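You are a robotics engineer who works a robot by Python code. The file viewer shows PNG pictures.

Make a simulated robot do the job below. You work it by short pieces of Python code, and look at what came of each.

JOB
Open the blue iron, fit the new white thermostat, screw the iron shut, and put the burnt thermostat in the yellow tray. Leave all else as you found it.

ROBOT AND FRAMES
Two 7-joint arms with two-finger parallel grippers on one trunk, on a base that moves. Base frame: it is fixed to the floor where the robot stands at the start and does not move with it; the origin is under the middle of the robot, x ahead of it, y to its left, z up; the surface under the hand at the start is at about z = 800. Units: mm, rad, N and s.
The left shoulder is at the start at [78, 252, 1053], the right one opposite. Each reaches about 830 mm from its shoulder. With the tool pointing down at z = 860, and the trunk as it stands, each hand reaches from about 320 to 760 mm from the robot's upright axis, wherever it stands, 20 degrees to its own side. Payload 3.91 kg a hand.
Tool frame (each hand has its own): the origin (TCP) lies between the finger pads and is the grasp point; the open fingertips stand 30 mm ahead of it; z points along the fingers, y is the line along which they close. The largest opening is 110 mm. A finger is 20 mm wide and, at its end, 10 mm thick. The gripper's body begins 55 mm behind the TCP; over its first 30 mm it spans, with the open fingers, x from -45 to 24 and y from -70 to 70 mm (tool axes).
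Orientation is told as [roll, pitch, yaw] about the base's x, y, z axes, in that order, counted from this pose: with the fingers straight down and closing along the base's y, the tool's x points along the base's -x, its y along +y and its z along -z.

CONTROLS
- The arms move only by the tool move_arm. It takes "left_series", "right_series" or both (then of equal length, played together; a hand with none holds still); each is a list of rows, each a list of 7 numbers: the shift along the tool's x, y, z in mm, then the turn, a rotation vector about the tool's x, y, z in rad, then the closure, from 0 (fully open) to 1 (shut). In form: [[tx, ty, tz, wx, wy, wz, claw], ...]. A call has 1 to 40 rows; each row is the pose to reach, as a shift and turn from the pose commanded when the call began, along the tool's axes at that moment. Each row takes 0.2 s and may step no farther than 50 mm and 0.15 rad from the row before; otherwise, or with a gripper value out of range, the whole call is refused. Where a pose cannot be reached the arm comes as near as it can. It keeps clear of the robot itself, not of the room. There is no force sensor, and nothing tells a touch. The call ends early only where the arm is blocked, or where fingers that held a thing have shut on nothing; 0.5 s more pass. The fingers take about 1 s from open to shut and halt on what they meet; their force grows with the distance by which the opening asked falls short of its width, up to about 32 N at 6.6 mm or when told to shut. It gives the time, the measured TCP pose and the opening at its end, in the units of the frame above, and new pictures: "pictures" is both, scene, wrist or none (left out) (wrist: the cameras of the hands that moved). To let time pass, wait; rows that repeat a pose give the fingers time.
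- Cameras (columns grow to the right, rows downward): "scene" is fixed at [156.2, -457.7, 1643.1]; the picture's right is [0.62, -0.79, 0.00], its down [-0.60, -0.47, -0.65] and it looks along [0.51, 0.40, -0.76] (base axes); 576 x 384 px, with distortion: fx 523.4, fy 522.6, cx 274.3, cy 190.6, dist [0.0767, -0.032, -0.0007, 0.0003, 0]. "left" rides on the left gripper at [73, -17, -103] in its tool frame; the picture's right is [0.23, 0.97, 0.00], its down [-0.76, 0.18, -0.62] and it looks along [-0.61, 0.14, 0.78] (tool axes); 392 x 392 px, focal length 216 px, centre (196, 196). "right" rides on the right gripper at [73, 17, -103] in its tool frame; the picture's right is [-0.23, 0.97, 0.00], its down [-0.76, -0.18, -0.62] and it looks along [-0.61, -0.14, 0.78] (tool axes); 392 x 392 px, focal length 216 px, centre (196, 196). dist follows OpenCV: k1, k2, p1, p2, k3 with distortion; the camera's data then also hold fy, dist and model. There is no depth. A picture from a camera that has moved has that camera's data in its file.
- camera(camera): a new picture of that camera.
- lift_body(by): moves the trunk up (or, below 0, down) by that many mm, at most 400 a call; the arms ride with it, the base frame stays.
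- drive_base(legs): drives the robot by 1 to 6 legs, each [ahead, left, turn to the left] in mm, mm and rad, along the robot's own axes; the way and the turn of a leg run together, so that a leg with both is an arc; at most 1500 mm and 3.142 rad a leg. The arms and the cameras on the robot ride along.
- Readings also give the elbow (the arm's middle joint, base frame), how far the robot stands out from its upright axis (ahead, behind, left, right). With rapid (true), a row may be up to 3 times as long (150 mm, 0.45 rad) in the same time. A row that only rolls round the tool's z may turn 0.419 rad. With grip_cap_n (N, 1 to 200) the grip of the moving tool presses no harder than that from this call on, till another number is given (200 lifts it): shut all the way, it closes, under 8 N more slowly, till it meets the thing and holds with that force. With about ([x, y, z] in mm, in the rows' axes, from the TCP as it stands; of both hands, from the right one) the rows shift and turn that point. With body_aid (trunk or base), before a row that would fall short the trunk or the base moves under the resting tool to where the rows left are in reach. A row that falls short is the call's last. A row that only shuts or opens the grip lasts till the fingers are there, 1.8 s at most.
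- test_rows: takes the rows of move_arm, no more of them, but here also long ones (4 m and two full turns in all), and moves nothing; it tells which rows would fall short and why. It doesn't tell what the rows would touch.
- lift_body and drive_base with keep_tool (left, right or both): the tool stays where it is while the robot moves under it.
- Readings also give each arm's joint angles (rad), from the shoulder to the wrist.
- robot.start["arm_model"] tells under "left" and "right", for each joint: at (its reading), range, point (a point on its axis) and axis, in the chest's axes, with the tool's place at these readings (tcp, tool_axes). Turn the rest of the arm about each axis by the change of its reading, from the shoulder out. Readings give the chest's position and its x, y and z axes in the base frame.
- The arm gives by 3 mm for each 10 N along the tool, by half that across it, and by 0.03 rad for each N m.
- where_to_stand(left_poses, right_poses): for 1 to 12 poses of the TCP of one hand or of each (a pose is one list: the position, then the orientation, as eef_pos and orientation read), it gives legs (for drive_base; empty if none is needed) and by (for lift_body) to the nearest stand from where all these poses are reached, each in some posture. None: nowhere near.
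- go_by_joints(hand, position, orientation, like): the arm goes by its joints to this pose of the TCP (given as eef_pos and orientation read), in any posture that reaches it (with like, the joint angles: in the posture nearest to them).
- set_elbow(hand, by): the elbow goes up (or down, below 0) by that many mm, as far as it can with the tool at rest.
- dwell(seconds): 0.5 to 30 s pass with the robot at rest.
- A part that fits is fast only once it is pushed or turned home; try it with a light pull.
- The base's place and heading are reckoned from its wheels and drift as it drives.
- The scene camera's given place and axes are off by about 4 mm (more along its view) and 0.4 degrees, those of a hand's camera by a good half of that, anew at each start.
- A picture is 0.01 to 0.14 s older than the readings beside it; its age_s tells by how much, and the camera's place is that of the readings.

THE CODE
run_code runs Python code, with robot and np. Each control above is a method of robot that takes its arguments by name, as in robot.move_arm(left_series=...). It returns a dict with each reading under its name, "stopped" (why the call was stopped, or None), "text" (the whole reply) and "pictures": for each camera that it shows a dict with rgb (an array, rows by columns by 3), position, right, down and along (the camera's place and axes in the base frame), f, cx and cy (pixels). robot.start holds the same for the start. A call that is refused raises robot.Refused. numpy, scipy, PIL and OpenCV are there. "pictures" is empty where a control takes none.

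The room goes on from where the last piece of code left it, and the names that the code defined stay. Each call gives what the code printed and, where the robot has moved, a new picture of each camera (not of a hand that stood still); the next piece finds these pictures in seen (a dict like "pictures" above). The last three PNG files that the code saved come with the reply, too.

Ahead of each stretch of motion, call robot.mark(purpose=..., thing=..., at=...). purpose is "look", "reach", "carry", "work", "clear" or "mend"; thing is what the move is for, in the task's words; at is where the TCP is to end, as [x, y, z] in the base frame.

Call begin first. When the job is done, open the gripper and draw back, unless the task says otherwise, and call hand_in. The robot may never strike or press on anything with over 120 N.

Request:
begin()

```text
The code runs in /workdir/runs/start0.
clock: 0.0
left_eef_pos: [351.7, 353.5, 1070.5]
left_orientation: [0.0, 0.001, 0.002]
left_width: 109.6
left_joint angles: [0.518, 2.033, 0.529, 2.152, 2.21, -1.665, 0.75]
left_elbow: [111.0, 542.8, 1212.8]
right_eef_pos: [497.4, -30.7, 1046.2]
right_orientation: [0.0, -0.001, 0.001]
right_width: 110.0
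right_joint angles: [2.26, 0.206, -1.161, 1.504, -1.477, 2.011, -1.799]
right_elbow: [407.1, -291.0, 1106.7]
trunk travel left (down, up): [-315.0, 199.0]
robot x, y, heading: [1.2, 1.1, -0.002]
stands out: [543.0, 313.0, 623.0, 366.0]
chest position: [61.5, 1.0, 1064.4]
chest axes: [[0.8404, 0.0, -0.5419], [0.0, 1.0, 0.0], [0.5419, 0.0, 0.8404]]
at 0 s; pictures: scene, right, left
```

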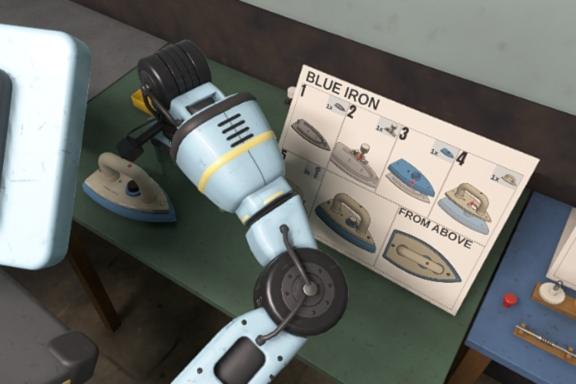

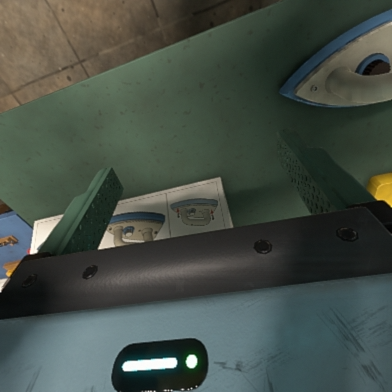

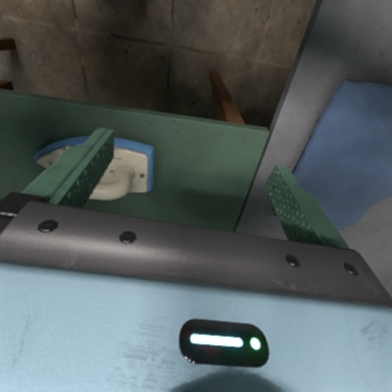

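```python
from PIL import Image
import cv2, json
print(robot.start.keys())
for k,v in robot.start['pictures'].items():
    print(k,{a:b for a,b in v.items() if a!='rgb'})
def save(rgb,name,box=None,s=3):
    im=Image.fromarray(np.asarray(rgb).astype(np.uint8))
    if box: im=im.crop(box)
    im=im.resize((int(im.width*s),int(im.height*s)),Image.LANCZOS); im.save(name)
P=robot.start['pictures']
save(P['scene']['rgb'],'a.png',(270,50,560,330),4)
save(P['scene']['rgb'],'b.png',(60,30,320,250),4)
save(P['right']['rgb'],'c.png',None,3)
print(robot.start['arm_model'])
```

```text
dict_keys(['stopped', 'text', 'clock', 'left_eef_pos', 'left_orientation', 'left_width', 'left_joint angles', 'left_elbow', 'right_eef_pos', 'right_orientation', 'right_width', 'right_joint angles', 'right_elbow', 'trunk travel left (down, up)', 'robot x, y, heading', 'stands out', 'chest position', 'chest axes', 'pictures', 'arm_model'])
scene {'position': array([ 156.2, -457.7, 1643.1]), 'right': array([ 0.6168, -0.7871,  0.    ]), 'down': array([-0.601 , -0.4709, -0.6457]), 'along': array([ 0.5083,  0.3983, -0.7636]), 'f': 523.4, 'cx': 274.3, 'cy': 190.6, 'fy': 522.6, 'dist': array([ 0.0767, -0.032 , -0.0007,  0.0003,  0.    ]), 'model': 'radial', 'age_s': 0.073}
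right {'position': array([ 424.8,  -14.1, 1149.1]), 'right': array([ 2.273e-01,  9.738e-01, -2.000e-04]), 'down': array([ 0.7617, -0.1776,  0.6231]), 'along': array([ 0.6069, -0.1418, -0.7821]), 'f': 216.3, 'cx': 196.0, 'cy': 196.0, 'age_s': 0.079}
left {'position': array([ 278.2,  337.1, 1170.9]), 'right': array([-2.284e-01,  9.735e-01, -6.000e-04]), 'down': array([0.761 , 0.179 , 0.6235]), 'along': array([ 0.6072,  0.142 , -0.7818]), 'f': 216.3, 'cx': 196.0, 'cy': 196.0, 'age_s': 0.068}
{'left': {'at': [0.51889, 2.03278, 0.52918, 2.15129, 2.21011, -1.66539, 0.75119], 'range': [[-1.15192, 2.96706], [-0.40143, 2.56563], [-2.56563, 2.56563], [0.03491, 2.51327], [-2.86234, 2.86234], [-2.00713, 2.00713], [-3.00197, 3.00197]], 'point': [[20.0, 182.0, 0.0], [20.0, 252.0, 0.0], [-2.1, 341.4, 38.6], [-37.8, 543.2, 153.4], [20.4, 495.2, 223.2], [137.5, 353.3, 322.2], [167.3, 353.3, 276.0]], 'axis': [[0.0, -1.0, 0.0], [0.8684, 0.0, 0.4959], [0.221, -0.8952, -0.387], [0.8216, 0.3847, -0.4206], [-0.5606, 0.6791, -0.4739], [-0.5732, -0.7312, -0.3699], [-0.5421, -0.0001, 0.8403]], 'slides': [False, False, False, False, False, False, False], 'tcp': [240.5, 353.3, 162.5], 'tool_axes': [[-0.8403, -0.0005, -0.5421], [-0.0005, 1.0, -0.0001], [0.5421, 0.0001, -0.8403]]}, 'right': {'at': [2.2609, 0.20577, -1.15995, 1.50378, -1.47637, 2.00992, -1.79891], 'range': [[-1.15192, 2.96706], [-0.40143, 2.56563], [-2.56563, 2.56563], [0.03491, 2.51327], [-2.86234, 2.86234], [-2.00713, 2.00713], [-3.00197, 3.00197]], 'point': [[20.0, -182.0, 0.0], [20.0, -252.0, 0.0], [95.4, -272.4, 62.2], [267.9, -293.1, 220.2], [285.0, -214.3, 284.0], [272.7, -30.1, 381.8], [302.5, -30.1, 335.6]], 'axis': [[0.0, -1.0, 0.0], [0.6366, 0.0, -0.7712], [0.7549, -0.2043, 0.6232], [-0.6466, -0.3909, 0.6551], [-0.0589, 0.8817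, 0.468], [-0.8182, 0.226, -0.5287], [0.5427, -0.0001, -0.8399]], 'slides': [False, False, False, False, False, False, False], 'tcp': [375.8, -30.2, 222.2], 'tool_axes': [[-0.8399, -0.0002, -0.5427], [-0.0001, 1.0, -0.0002], [0.5427, -0.0001, -0.8399]]}}
at 0 s; pictures: a.png, b.png, c.png
```

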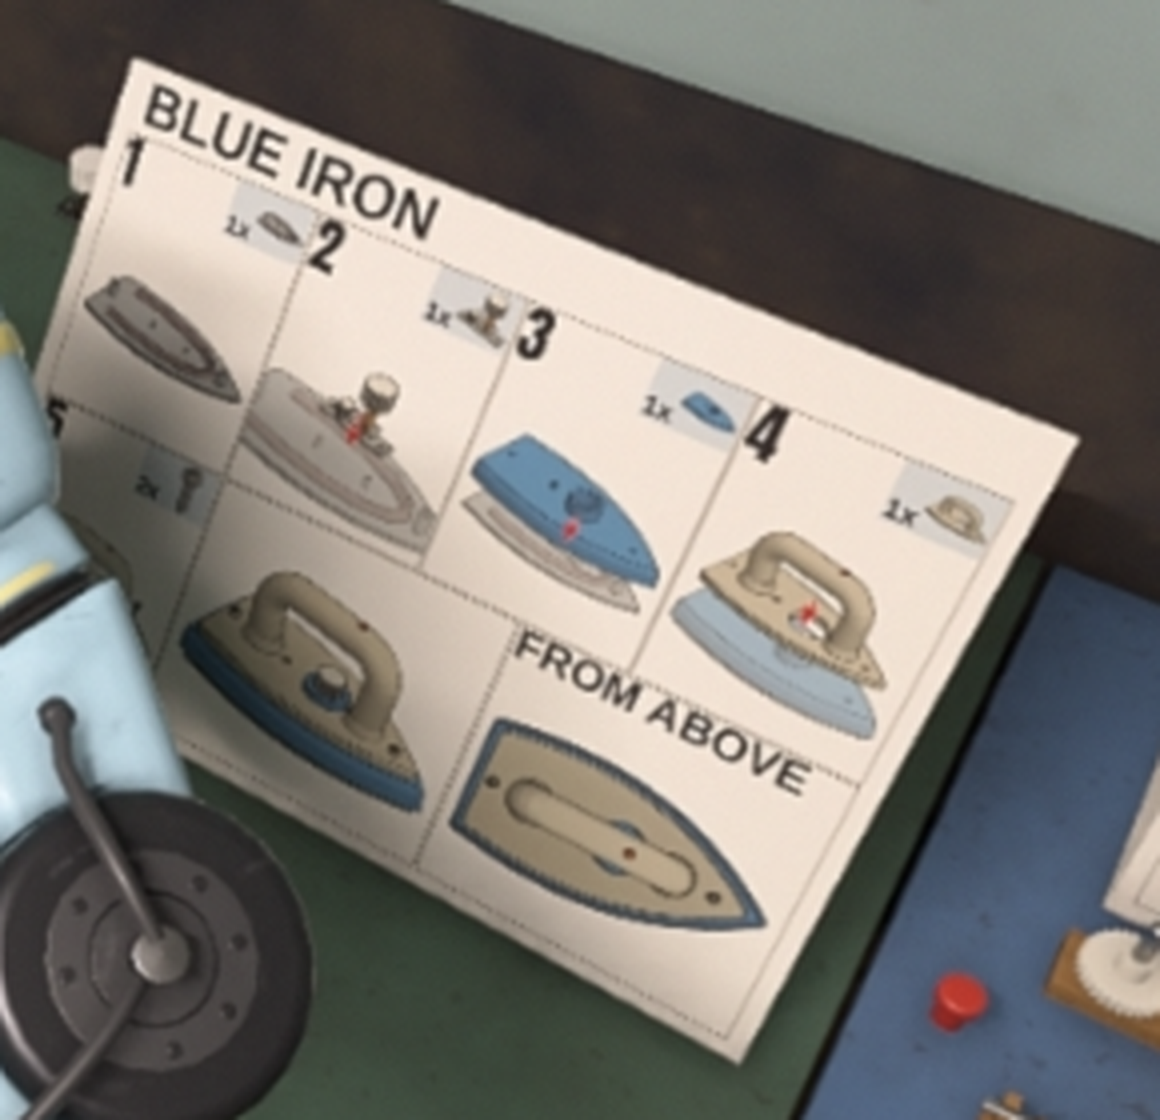

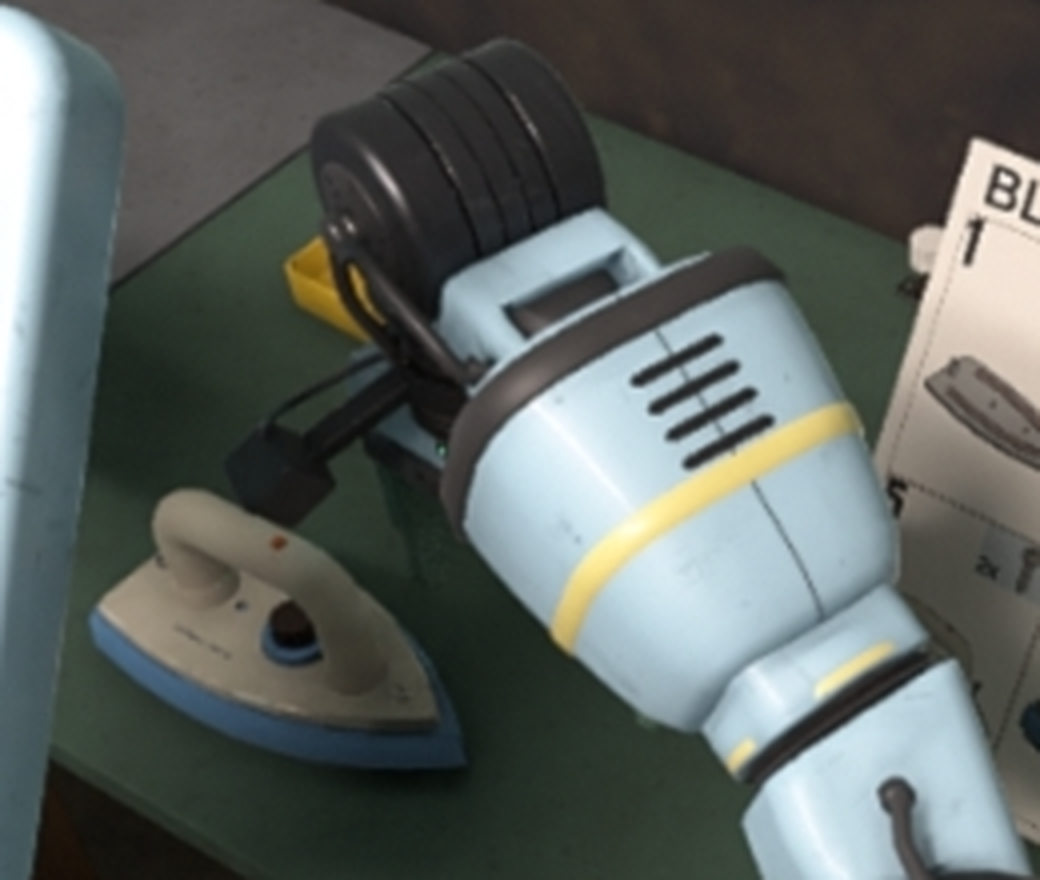

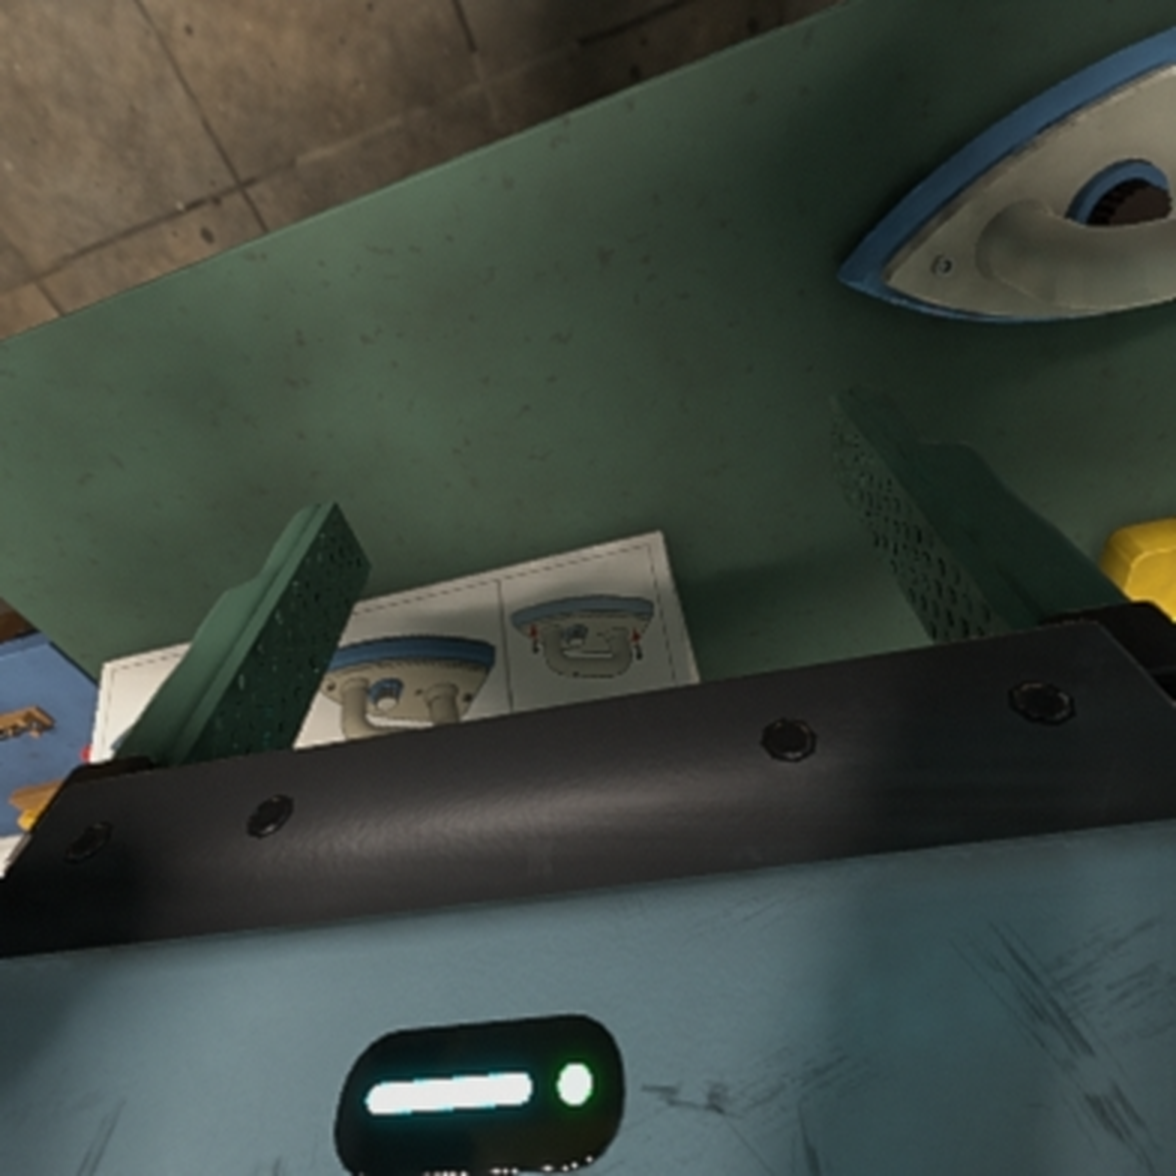

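```python
from scipy.spatial.transform import Rotation as Rot
from scipy.optimize import least_squares
np.set_printoptions(precision=3,suppress=True,linewidth=150)
def ray(c,u,v):
    if 'dist' in c and c['dist'] is not None:
        K=np.array([[c['f'],0,c['cx']],[0,c.get('fy',c['f']),c['cy']],[0,0,1.]])
        x,y=cv2.undistortPoints(np.array([[[u,v]]],float),K,np.array(c['dist'],float)).ravel()
    else:
        x,y=(u-c['cx'])/c['f'],(v-c['cy'])/c['f']
    d=x*np.array(c['right'])+y*np.array(c['down'])+np.array(c['along'])
    return np.array(c['position'],float),d/np.linalg.norm(d)
def onz(c,u,v,z):
    o,d=ray(c,u,v); return o+d*(z-o[2])/d[2]
def proj(c,p):
    q=np.atleast_2d(np.array(p,float))-np.array(c['position'])
    x=q@np.array(c['right'])/(q@np.array(c['along'])); y=q@np.array(c['down'])/(q@np.array(c['along']))
    if 'dist' in c and c['dist'] is not None:
        k1,k2,p1,p2,k3=c['dist']; r2=x*x+y*y; g=1+k1*r2+k2*r2**2+k3*r2**3
        x,y=x*g+2*p1*x*y+p2*(r2+2*x*x), y*g+p1*(r2+2*y*y)+2*p2*x*y
    return np.squeeze(np.c_[c['f']*x+c['cx'],c.get('fy',c['f'])*y+c['cy']])
def tri(*obs):
    A=np.zeros((3,3));b=np.zeros(3);R=[]
    for c,u,v in obs:
        o,d=ray(c,u,v);M=np.eye(3)-np.outer(d,d);A+=M;b+=M@o;R.append((M,o))
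    p=np.linalg.solve(A,b)
    return p,[round(float(np.linalg.norm(M@(p-o))),1) for M,o in R]
S0,R0,L0=P['scene'],P['right'],P['left']
print('tip',tri((S0,60+466/4,30+766/4),(R0,838/3,277/3)))
print('front screw',tri((S0,60+399/4,30+693/4),(R0,942/3,266/3)))
print('rear screw',tri((S0,60+162/4,30+560/4),(L0,142,175.5)))
print('knob',tri((S0,60+293/4,30+618/4),(R0,1145/3,207/3)))
for n,(u,v,z) in dict(tray=(131,96,830),white=(291,90,840),tl=(168,42,800),bl=(72,220,800),sheetbr=(455,315,800),tr=(530,190,800),red=(510,300,810)).items(): print(n,onz(S0,u,v,z))
for n,(u,v,z) in dict(sheetbl=(221,177,800),sheetbr=(34,221,800),e1=(0,115,800),e2=(280,0,800),tray=(370,178,800)).items(): print(n,onz(R0,u,v,z))
print(tri((S0,455,315),(R0,34,221)))
for n,(u,v,z) in dict(corner=(269,129,800),e=(0,92,800),e2=(235,230,800)).items(): print(n,onz(L0,u,v,z))
save(L0['rgb'],'a.png',(0,80,200,240),6)
```

```text
tip (array([533.927,  90.03 , 794.539]), [1.1, 1.1])
front screw (array([528.407, 123.709, 832.845]), [1.5, 1.5])
rear screw (array([519.311, 288.91 , 827.889]), [0.4, 0.4])
knob (array([514.664, 179.548, 864.643]), [4.2, 4.2])
tray [719.409 416.924 830.   ]
white [963.713 124.341 840.   ]
tl [958.361 541.545 800.   ]
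bl [407.999 252.054 800.   ]
sheetbr [ 687.771 -440.167  800.   ]
tr [1046.113 -435.101  800.   ]
red [ 767.21  -501.751  810.   ]
sheetbl [661.02  -19.793 800.   ]
sheetbr [ 682.814 -452.564  800.   ]
e1 [ 464.581 -343.409  800.   ]
e2 [426.085  88.885 800.   ]
tray [728.803 260.597 800.   ]
(array([ 678.017, -440.6  ,  810.732]), [2.5, 2.5])
corner [390.175 494.988 800.   ]
e [431.997  53.635 800.   ]
e2 [650.043 524.564 800.   ]
at 0 s; pictures: a.png
```

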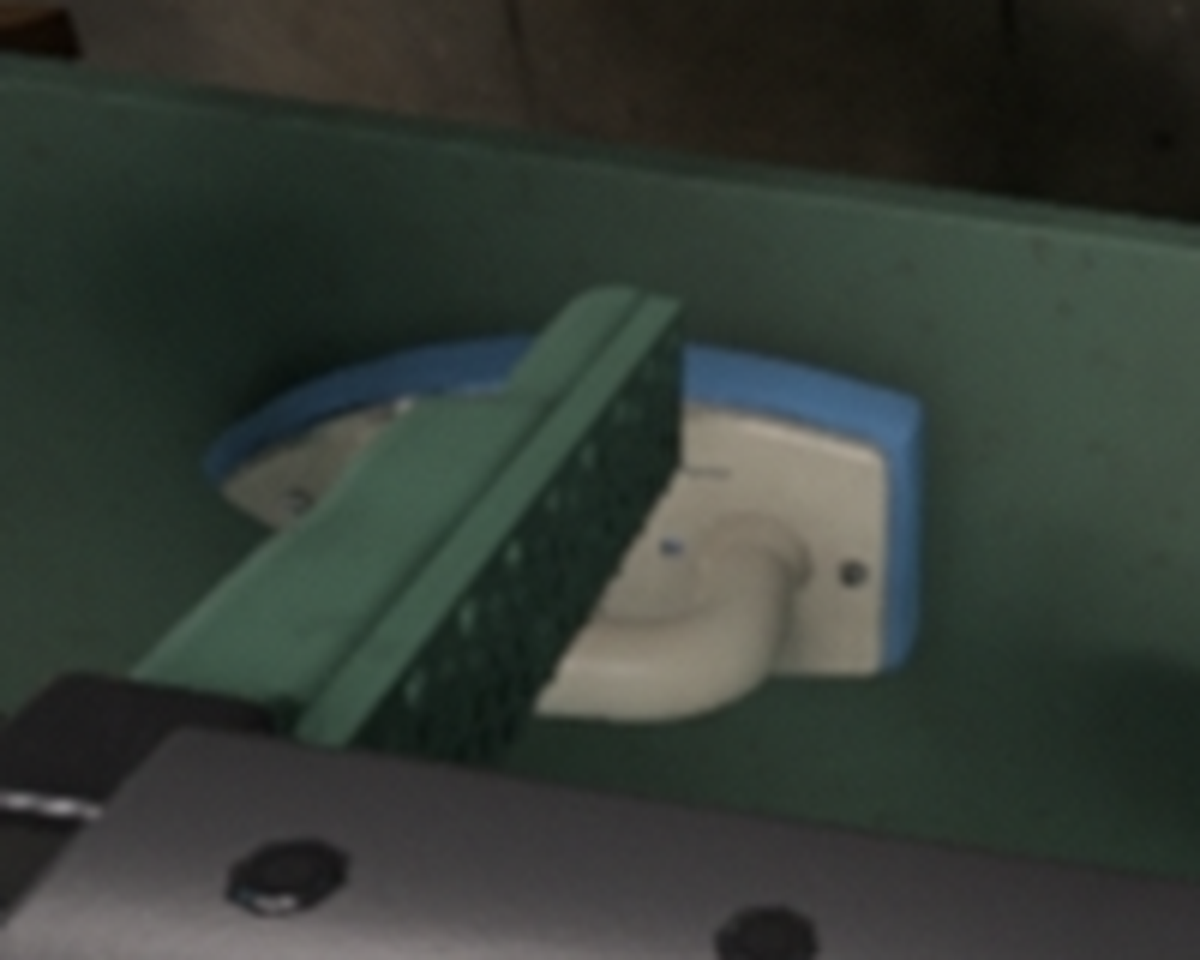

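```python
RD=np.diag([-1.,1,-1])
def Rm(rpy): return Rot.from_euler('xyz',rpy).as_matrix()@RD
def rpy(R): return Rot.from_matrix(R@RD).as_euler('xyz')
last=robot.start
cmd={h:[np.array(last[h+'_eef_pos'],float),Rm(last[h+'_orientation']),0.0] for h in('left','right')}
def meas(h,r=None):
    r=r or last
    return np.array(r[h+'_eef_pos'],float),Rm(r[h+'_orientation'])
def claw(w): return float(np.clip(1-w/110,0,1))
def seg(a,b,step=40,ang=0.13,n=None):
    p0,R0_,c0=a;p1,R1,c1=b
    rv=Rot.from_matrix(R0_.T@R1).as_rotvec()
    if n is None: n=max(1,int(np.ceil(np.linalg.norm(p1-p0)/step-1e-6)),int(np.ceil(np.linalg.norm(rv)/ang-1e-6)))
    return [[p0+(p1-p0)*t,R0_@Rot.from_rotvec(rv*t).as_matrix(),c0+(c1-c0)*t] for t in np.arange(1,n+1)/n]
def W(p=None,o=None,c=None,**k): return dict(p=p,o=o,c=c,k=k)
def path(h,*wps,start=None):
    cur=start or cmd[h];out=[]
    for w in wps:
        o=w['o']
        R=cur[1] if o is None else (np.array(o) if np.ndim(o)==2 else Rm(o))
        nx=[cur[0] if w['p'] is None else np.array(w['p'],float),R,cur[2] if w['c'] is None else w['c']]
        out+=seg(cur,nx,**w['k']);cur=nx
    return out
def rows(h,ps):
    p0,R0_,_=cmd[h]
    return [[*map(float,R0_.T@(p-p0)),*map(float,Rot.from_matrix(R0_.T@R).as_rotvec()),float(np.clip(c,0,1))] for p,R,c in ps]
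def rep(h):
    p,R=meas(h)
    print(h,'pos',p,'rpy',rpy(R),'w',last[h+'_width'],'| err',p-cmd[h][0],Rot.from_matrix(R@cmd[h][1].T).as_rotvec(),'| q',last[h+'_joint angles'],'elbow',last[h+'_elbow'])
log=[]
def run(left=None,right=None,pictures='none',quiet=False,**k):
    global last
    D={h:list(p) for h,p in(('left',left),('right',right)) if p}
    n=max(len(p) for p in D.values())
    for p in D.values(): p+= [p[-1]]*(n-len(p))
    a={h+'_series':rows(h,p) for h,p in D.items()}
    if pictures!='none': a['pictures']=pictures
    r=robot.move_arm(**a,**k); last=r; log.append(r)
    for h,p in D.items(): cmd[h]=list(p[-1])
    if r['stopped']: print('STOPPED',r['stopped']); print(r['text'])
    if not quiet:
        for h in D: rep(h)
    return r
def test(left=None,right=None):
    D={h:list(p) for h,p in(('left',left),('right',right)) if p}
    n=max(len(p) for p in D.values())
    for p in D.values(): p+= [p[-1]]*(n-len(p))
    r=robot.test_rows(**{h+'_series':rows(h,p) for h,p in D.items()}); print(r['text']); return r
pr=path('right',W([430,-270,1030],[0,-0.25,0.7]))
test(right=pr)
```

```text
every row is in reach
at 0 s; pictures: scene
```

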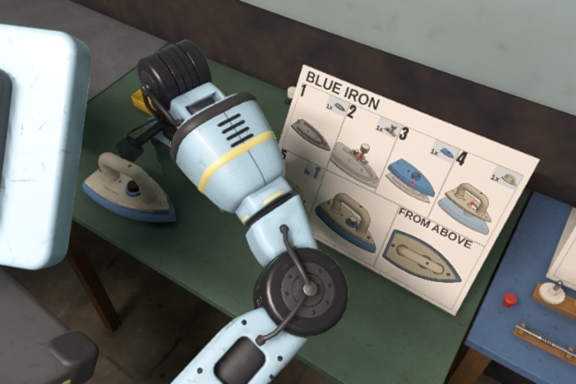

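```python
robot.mark(purpose='look',thing='new white thermostat and screwdriver',at=[430,-270,1030])
r=run(right=pr)
print(r['text'])
```

```text
right pos [ 431.9 -271.8 1031.2] rpy [ 0.003 -0.254  0.702] w 110.0 | err [ 1.9 -1.8  1.2] [ 0.005 -0.001  0.003] | q [2.356, 1.134, -1.267, 2.142, -1.299, 1.695, -2.777] elbow [239.5, -540.4, 1095.9]
clock: 1.9
left_eef_pos: [351.4, 353.5, 1070.6]
left_orientation: [0.0, 0.001, 0.002]
left_width: 109.6
left_joint angles: [0.52, 2.033, 0.529, 2.15, 2.211, -1.665, 0.75]
left_elbow: [111.0, 542.8, 1212.8]
right_eef_pos: [431.9, -271.8, 1031.2]
right_orientation: [0.003, -0.254, 0.702]
right_width: 110.0
right_joint angles: [2.356, 1.134, -1.267, 2.142, -1.299, 1.695, -2.777]
right_elbow: [239.5, -540.4, 1095.9]
right joints allow a turn about the tool's z of: [5.76, -0.175]
trunk travel left (down, up): [-315.0, 199.0]
robot x, y, heading: [1.2, 1.1, -0.002]
stands out: [486.0, 313.0, 623.0, 613.0]
chest position: [61.4, 1.0, 1064.3]
chest axes: [[0.8404, 0.0001, -0.5419], [-0.0001, 1.0, 0.0], [0.5419, 0.0001, 0.8404]]
at 2 s; pictures: scene, right
```

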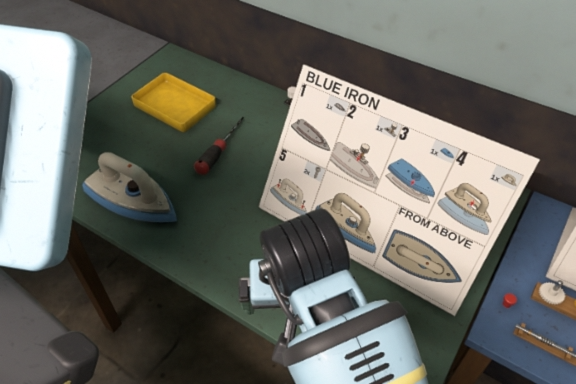

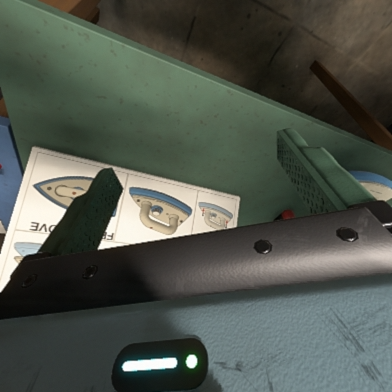

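```python
def avg(cam,n=6):
    cs=[robot.camera(camera=cam)['pictures'][cam] for i in range(n)]
    c=dict(cs[-1]); c['rgb']=np.mean([np.asarray(x['rgb'],float) for x in cs],0); return c
S1=avg('scene');R1=seen['right']
save(S1['rgb'],'a.png',(180,70,310,190),9)
save(S1['rgb'],'b.png',(70,140,190,235),9)
save(S1['rgb'],'c.png',(255,90,405,230),8)
for n,(u,v,z) in dict(sdtip=(243,118,800),sdend=(198,170,810),sdh=(221,142,810),white=(291,91,830),wb=(288,102,798),t1=(131,96,820),t2=(164,72,820),t3=(215,97,820),t4=(182,122,820),sbl=(260,207,800)).items(): print(n,onz(S1,u,v,z))
```

```text
sdtip [850.119 180.897 800.   ]
sdend [655.216 141.987 810.   ]
sdh [749.816 160.398 810.   ]
white [970.762 129.328 830.   ]
wb [964.644 132.959 798.   ]
t1 [726.336 427.681 820.   ]
t2 [841.43  433.237 820.   ]
t3 [849.204 267.423 820.   ]
t4 [736.102 267.237 820.   ]
sbl [664.504 -22.065 800.   ]
at 2 s; pictures: a.png, b.png, c.png
```

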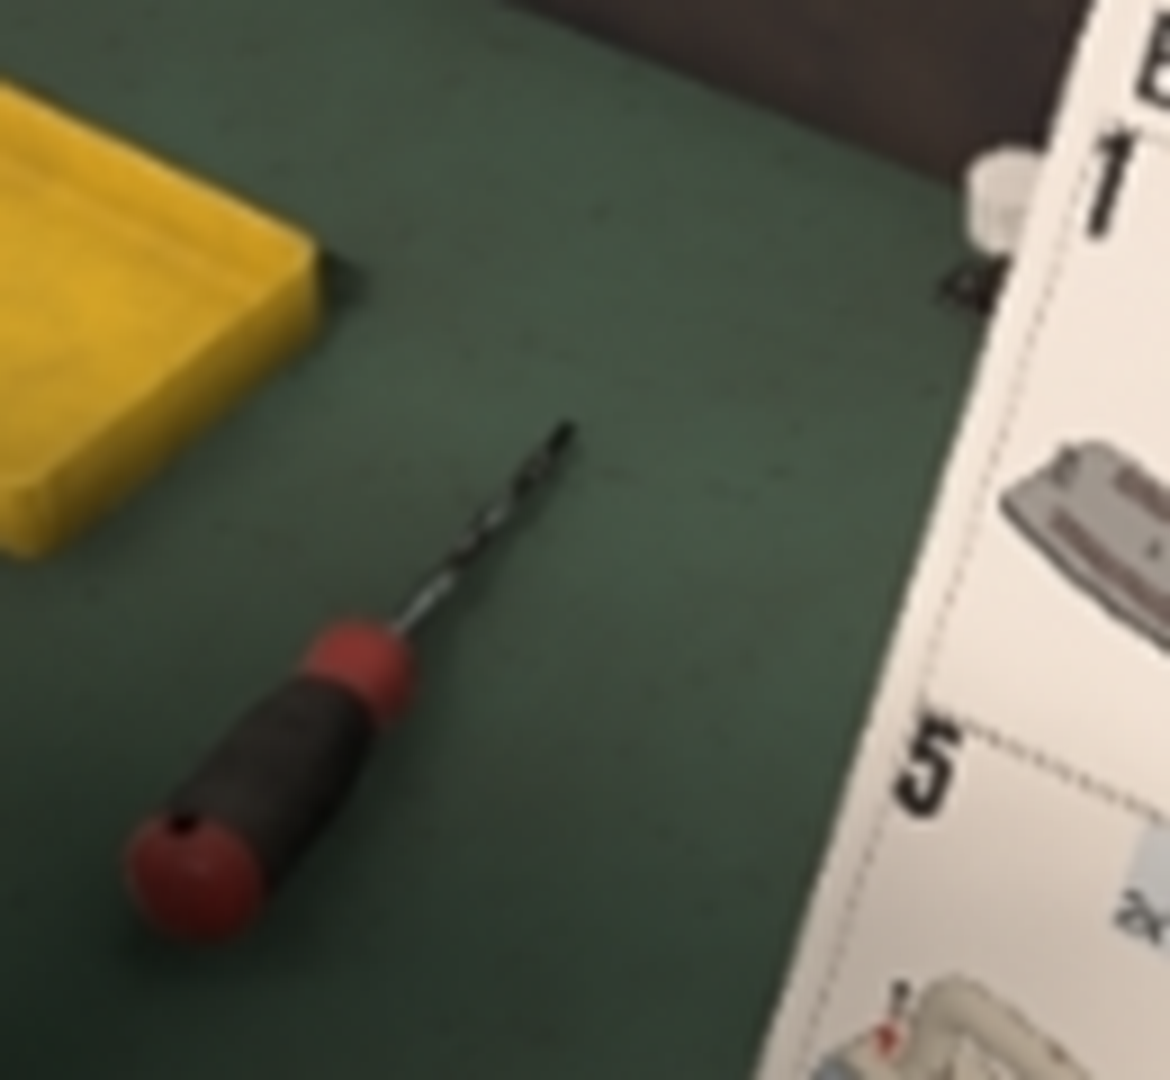

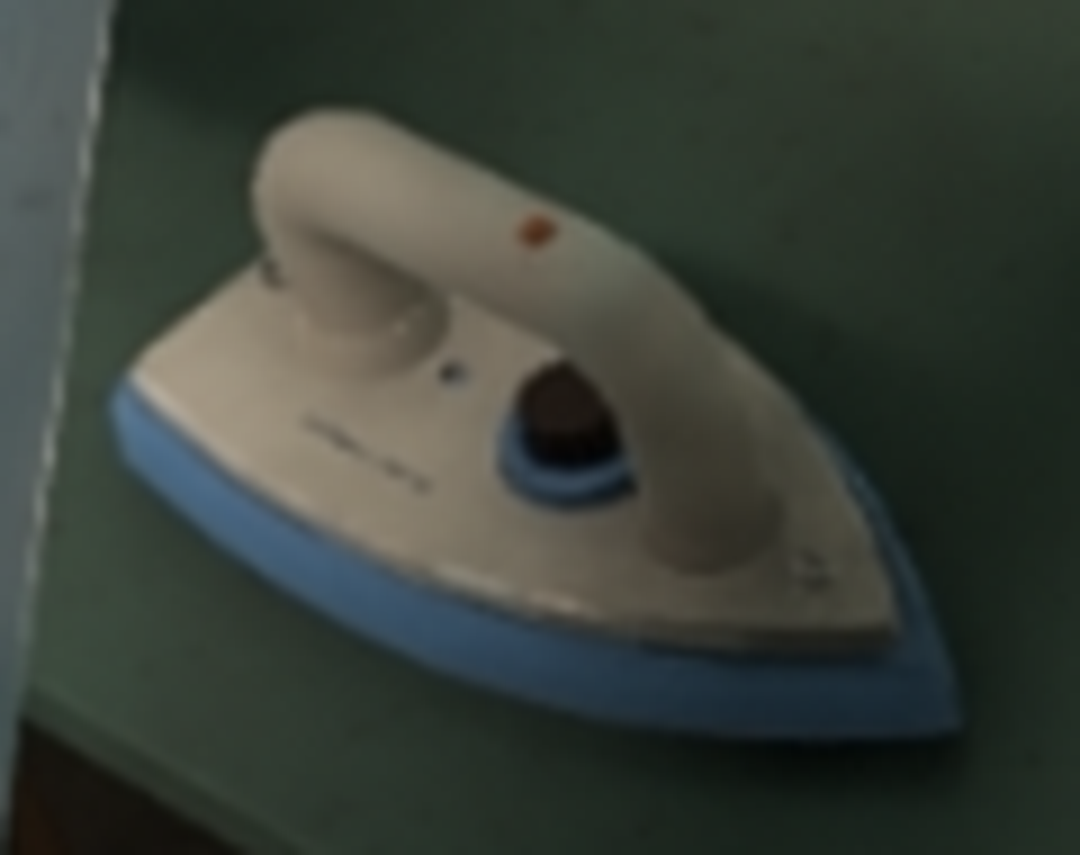

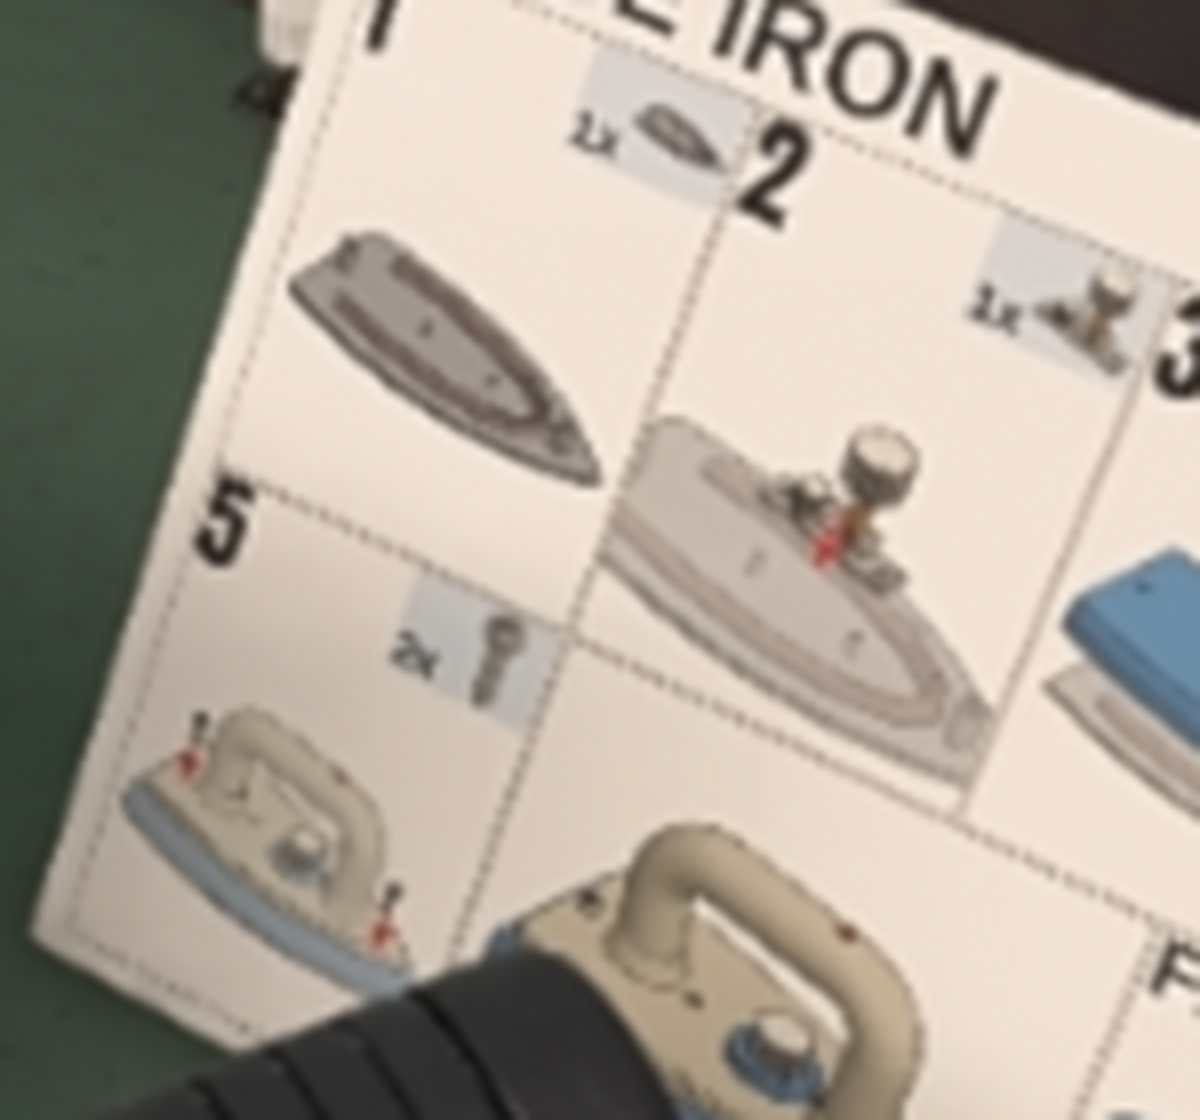

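```python
AM=robot.start['arm_model']
def chest(r=None):
    r=r or last
    return np.array(r['chest position'],float),np.array(r['chest axes'],float).T
def fk(h,q,ch=None,full=False):
    m=AM[h];cp,cR=ch or chest()
    R=np.eye(3);t=np.zeros(3);pts=[]
    for i in range(7):
        a=np.array(m['axis'][i]);a=a/np.linalg.norm(a);p=np.array(m['point'][i])
        pts.append(cp+cR@(R@p+t))
        Ri=Rot.from_rotvec(a*(q[i]-m['at'][i])).as_matrix()
        t=t+R@(p-Ri@p);R=R@Ri
    P_=cp+cR@(R@np.array(m['tcp'])+t);RR=cR@R@np.array(m['tool_axes']).T
    return (P_,RR,np.array(pts)) if full else (P_,RR)
for h in('left','right'):
    p,R,pts=fk(h,last[h+'_joint angles'],full=True);print(p,rpy(R));print(pts)
def ik(h,p,R,q0,ch=None,w=2.0):
    rg=np.array(AM[h]['range']);q0=np.clip(q0,rg[:,0]+.051,rg[:,1]-.051)
    def f(q):
        a,b=fk(h,q,ch);return np.r_[a-p,300*Rot.from_matrix(b@R.T).as_rotvec(),w*(q-q0)]
    s=least_squares(f,q0,bounds=(rg[:,0]+.05,rg[:,1]-.05));return s.x,np.linalg.norm(s.fun[:6])
def ws(l=None,r=None):
    k={}
    if l:k['left_poses']=l
    if r:k['right_poses']=r
    x=robot.where_to_stand(**k);print(x['text'] if x else x)
ws(l=[[965,130,860,0,0,0]])
ws(l=[[965,130,860,0,-0.6,0]])
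ws(l=[[965,130,860,0,0,-1.2]])
ws(l=[[730,157,835,0,0,0.2]],r=[[520,290,1000,0,0,0],[528,124,1000,0,0,0],[520,290,1060,0,0,0]])
ws(l=[[730,157,835,0,0,0.2],[520,120,1050,0,1.57,1.57]])
print(onz(S1,303,65,1000),onz(S1,303,65,1050),onz(S1,539,159,1000),onz(S1,539,159,1050))
print(tri((S1,260,207),(R1,240,197)),tri((S1,455,315),(R1,33,147)))
```

```text
[ 351.722  354.342 1071.052] [-0.001 -0.001  0.   ]
[[  78.19   183.002 1053.462]
 [  78.183  253.002 1053.462]
 [  80.47   342.394 1097.9  ]
 [ 112.534  544.178 1213.799]
 [ 199.288  496.296 1241.064]
 [ 351.488  354.592 1261.08 ]
 [ 351.558  354.52  1206.105]]
[ 431.39  -270.92  1031.129] [ 0.004 -0.25   0.702]
[[  78.226 -180.998 1053.462]
 [  78.233 -250.998 1053.462]
 [ 119.54  -341.467 1062.339]
 [ 239.296 -540.399 1097.408]
 [ 305.194 -475.163 1141.839]
 [ 395.949 -301.879 1215.207]
 [ 406.154 -292.894 1161.94 ]]
legs: [[375.0, -75.0, 0.0]]
by: 0.0
legs: [[300.0, 0.0, 0.0]]
by: 0.0
legs: [[375.0, -75.0, 0.0]]
by: 0.0
legs: [[225.0, 150.0, 0.0]]
by: 100.0
legs: [[150.0, 0.0, 0.0]]
by: 0.0
[ 880.028   36.317 1000.   ] [ 823.751   -2.092 1050.   ] [ 910.186 -426.602 1000.   ] [ 851.565 -429.019 1050.   ]
(array([657.893, -24.329, 807.401]), [2.6, 2.6]) (array([ 683.662, -440.4  ,  806.319]), [0.1, 0.1])
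at 2 s; pictures: scene
```

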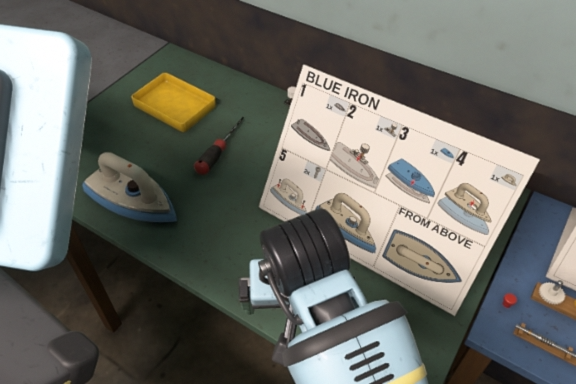

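```python
print(onz(S1,116,329,0),onz(L0,214,72,0),onz(R1,314,63,0))
print(onz(L0,322,0,800),onz(L0,269,129,800),onz(L0,14,44,0),onz(L0,10,85,0))
def gam(rgb,g=0.6,k=1.0): return np.clip(255*(np.asarray(rgb,float)*k/255)**g,0,255)
save(gam(S1['rgb']),'a.png',None,2)
save(gam(L0['rgb']),'b.png',None,2.5)
save(gam(R1['rgb']),'c.png',None,2.5)
```

```text
[448.915 441.349   0.   ] [434.344 460.836   0.   ] [443.781 445.974   0.   ]
[218.887 487.672 800.   ] [390.175 494.988 800.   ] [ 532.272 -433.851    0.   ] [ 717.404 -499.662    0.   ]
at 2 s; pictures: a.png, b.png, c.png
```

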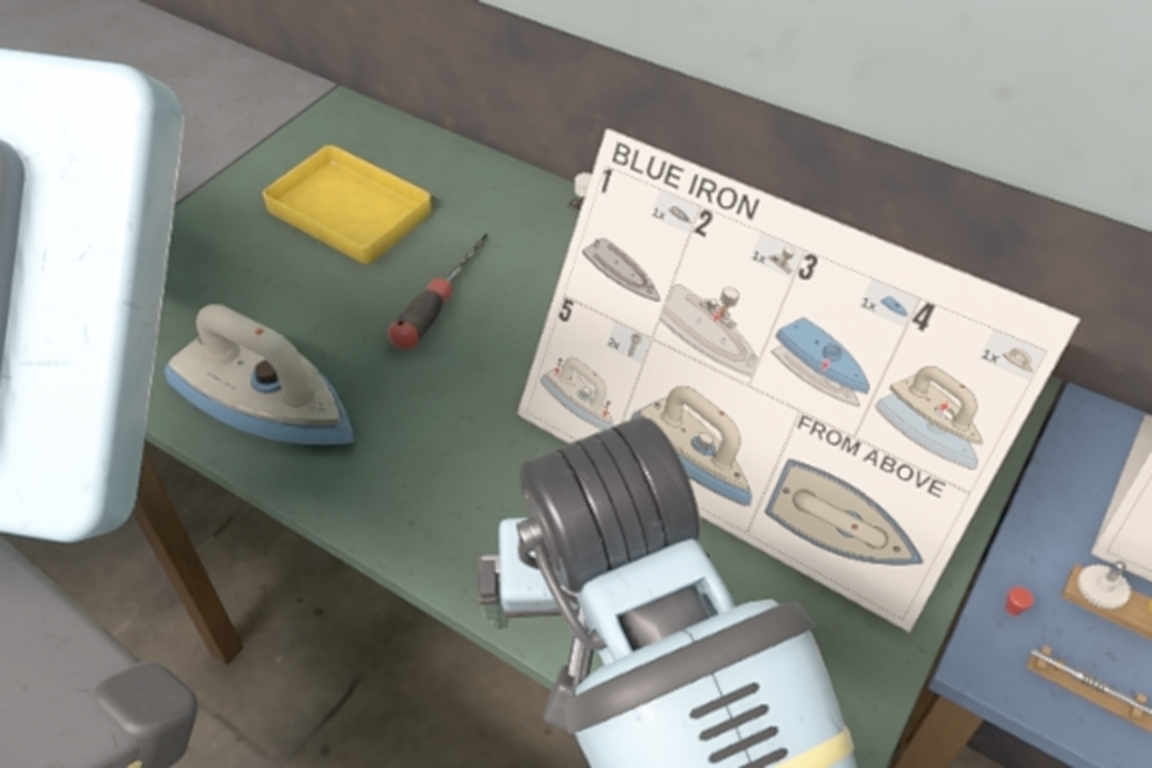

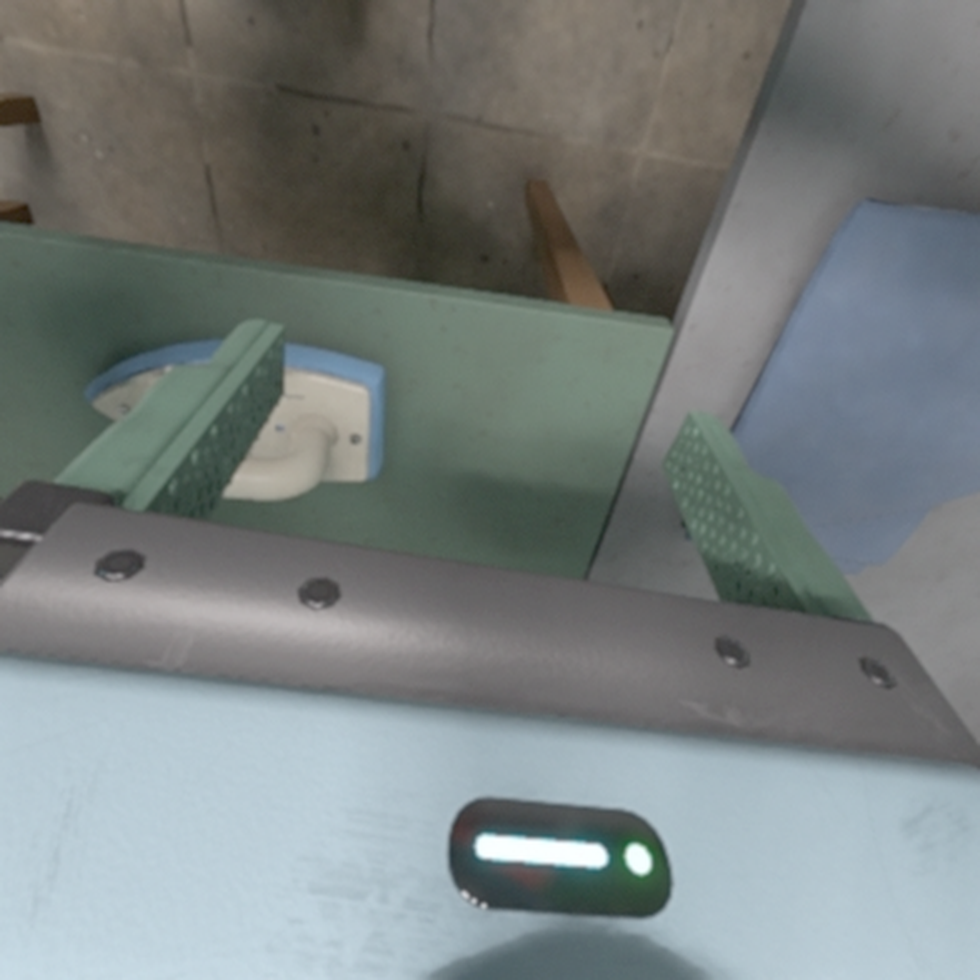

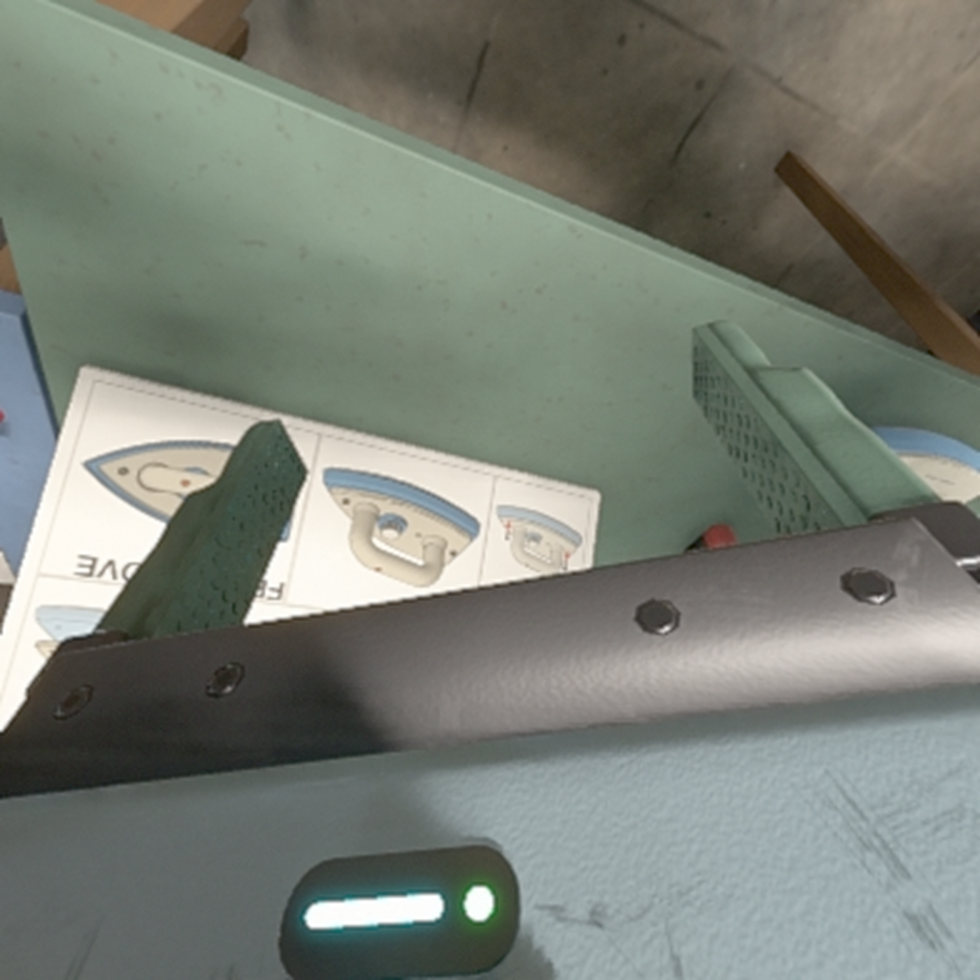

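```python
for z in(200,300,400,450,500): print(z,onz(S1,97,350,z),onz(S1,0,266,z),onz(S1,65,332,z),onz(S1,75,372,z))
def chs(dx,dy,dz=0,pit=None):
    cp,cR=chest(robot.start)
    if pit is not None: cR=Rot.from_euler('y',pit).as_matrix()
    return cp+[dx,dy,dz],cR
def follow(h,ps,q,ch=None,every=0):
    mx=0
    for i,(p,R,c) in enumerate(ps):
        q,e=ik(h,p,R,q,ch);mx=max(mx,e)
        if every and i%every==0: print('  ',i,q,round(e,1))
    print(h,'end',p,q,'maxerr',round(mx,1),'elbow',fk(h,q,ch,True)[2][3]);return q
ch=chs(130,110)
d=np.array([130,110,0])
sl=[cmd['left'][0]+d,cmd['left'][1],0];sr=[cmd['right'][0]+d,cmd['right'][1],0]
p1=path('left',W([660,150,980],[0,0,0.2]),W([725,156,835],[0,-0.1,0.2]),start=sl)
q=follow('left',p1,last['left_joint angles'],ch)
for yaw in(1.57,2.0,2.4):
    p2=path('left',W([700,160,900]),W([580,150,1000],[0,1.47,yaw]),start=p1[-1])
    follow('left',p2,q,ch,4)
for yaw in(-2,-1,0,1,2):
    p3=path('right',W([580,150,1060],[0,0,yaw]),start=sr)
    follow('right',p3,last['right_joint angles'],ch)
```

```text
200 [338.751 325.055 200.   ] [334.591 785.126 200.   ] [318.113 441.075 200.   ] [261.831 322.813 200.   ]
300 [326.101 270.814 300.   ] [322.229 699.004 300.   ] [306.893 378.794 300.   ] [254.511 268.727 300.   ]
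400 [313.451 216.572 400.   ] [309.868 612.882 400.   ] [295.674 316.513 400.   ] [247.191 214.642 400.   ]
450 [307.126 189.452 450.   ] [303.687 569.821 450.   ] [290.064 285.373 450.   ] [243.531 187.599 450.   ]
500 [300.802 162.331 500.   ] [297.506 526.76  500.   ] [284.454 254.232 500.   ] [239.871 160.556 500.   ]
left end [725. 156. 835.] [-1.069  2.516  1.571  1.785  1.39  -1.334  1.367] maxerr 108.2 elbow [ 494.876  533.696 1033.382]
   0 [-1.     2.516  1.571  1.812  1.453 -1.375  1.388] 101.2
   4 [-0.903  2.516  1.571  1.757  1.813 -1.326  1.537] 68.0
   8 [-0.913  2.516  1.571  1.678  2.154 -1.185  1.675] 22.7
   12 [-1.021  2.417  1.641  1.772  2.388 -0.948  1.825] 0.0
   16 [-1.102  2.253  1.619  2.021  2.699 -0.528  1.829] 0.0
left end [ 580.  150. 1000.] [-1.102  2.221  1.596  2.093  2.812 -0.406  1.79 ] maxerr 101.2 elbow [ 432.591  609.69  1030.995]
   0 [-1.     2.516  1.571  1.812  1.453 -1.375  1.388] 101.2
   4 [-0.906  2.516  1.571  1.779  1.748 -1.293  1.591] 62.0
   8 [-0.907  2.516  1.571  1.738  1.981 -1.093  1.82 ] 9.6
   12 [-0.996  2.363  1.624  1.925  2.041 -0.761  2.113] 0.0
   16 [-0.967  2.22   1.489  2.178  1.831 -0.257  2.636] 0.0
left end [ 580.  150. 1000.] [-0.524  2.306  0.905  2.368  2.319  0.427  2.482] maxerr 101.2 elbow [ 431.035  593.943 1146.963]
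   0 [-1.     2.516  1.571  1.812  1.453 -1.375  1.388] 101.2
   4 [-0.909  2.516  1.571  1.8    1.686 -1.273  1.637] 58.2
   8 [-0.905  2.516  1.571  1.802  1.8   -1.044  1.966] 3.2
   12 [-0.973  2.352  1.601  2.035  1.64  -0.705  2.457] 0.0
   16 [-1.102  2.213  1.675  2.184  1.365 -0.445  2.952] 36.1
   20 [-0.396  2.516  0.795  2.463  2.812  0.876  2.17 ] 8.4
left end [ 580.  150. 1000.] [-0.479  2.516  0.852  2.463  2.812  0.984  2.2  ] maxerr 101.2 elbow [ 463.798  539.722 1176.681]
right end [ 580.  150. 1060.] [ 2.644  0.106 -1.588  1.491 -1.077  1.644  0.257] maxerr 0.0 elbow [ 501.703 -146.344 1213.298]
right end [ 580.  150. 1060.] [ 2.589  0.105 -1.519  1.49  -1.134  1.697 -0.716] maxerr 0.0 elbow [ 509.127 -146.    1198.844]
right end [ 580.  150. 1060.] [ 2.535  0.1   -1.451  1.491 -1.19   1.75  -1.693] maxerr 0.0 elbow [ 515.775 -144.631 1184.234]
right end [ 580.  150. 1060.] [ 2.482  0.092 -1.384  1.491 -1.243  1.804 -2.672] maxerr 0.0 elbow [ 521.565 -142.3   1169.72 ]
right end [ 580.  150. 1060.] [ 2.26   0.055 -1.105  1.887 -1.373  1.957 -2.952] maxerr 135.9 elbow [ 538.191 -132.725 1105.83 ]
at 2 s; pictures: none, as the robot has not moved
```

```python
def base(r=None): return np.array((r or last)['robot x, y, heading'],float)
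def resync(*hs):
    for h in hs:
        p,R=meas(h);cmd[h][0]=p;cmd[h][1]=R
robot.mark(purpose='reach',thing='screwdriver',at=[472,444,1070])
last=robot.drive_base(legs=[[120,90,0]])
print(last['text']);resync('left','right')
```

```text
clock: 3.7
left_eef_pos: [474.9, 446.1, 1068.2]
left_orientation: [0.0, 0.001, 0.004]
left_width: 109.6
left_joint angles: [0.518, 2.033, 0.529, 2.152, 2.21, -1.665, 0.75]
left_elbow: [232.6, 636.2, 1213.5]
right_eef_pos: [553.5, -179.1, 1029.7]
right_orientation: [0.003, -0.248, 0.701]
right_width: 110.0
right_joint angles: [2.356, 1.131, -1.267, 2.14, -1.3, 1.696, -2.773]
right_elbow: [364.3, -450.6, 1096.0]
trunk travel left (down, up): [-315.0, 200.0]
robot x, y, heading: [120.3, 95.3, -0.0]
stands out: [487.0, 313.0, 623.0, 612.0]
chest position: [184.6, 92.3, 1063.2]
chest axes: [[0.8401, 0.0007, -0.5424], [-0.0011, 1.0, -0.0004], [0.5424, 0.0009, 0.8401]]
at 4 s; pictures: scene, right, left
```

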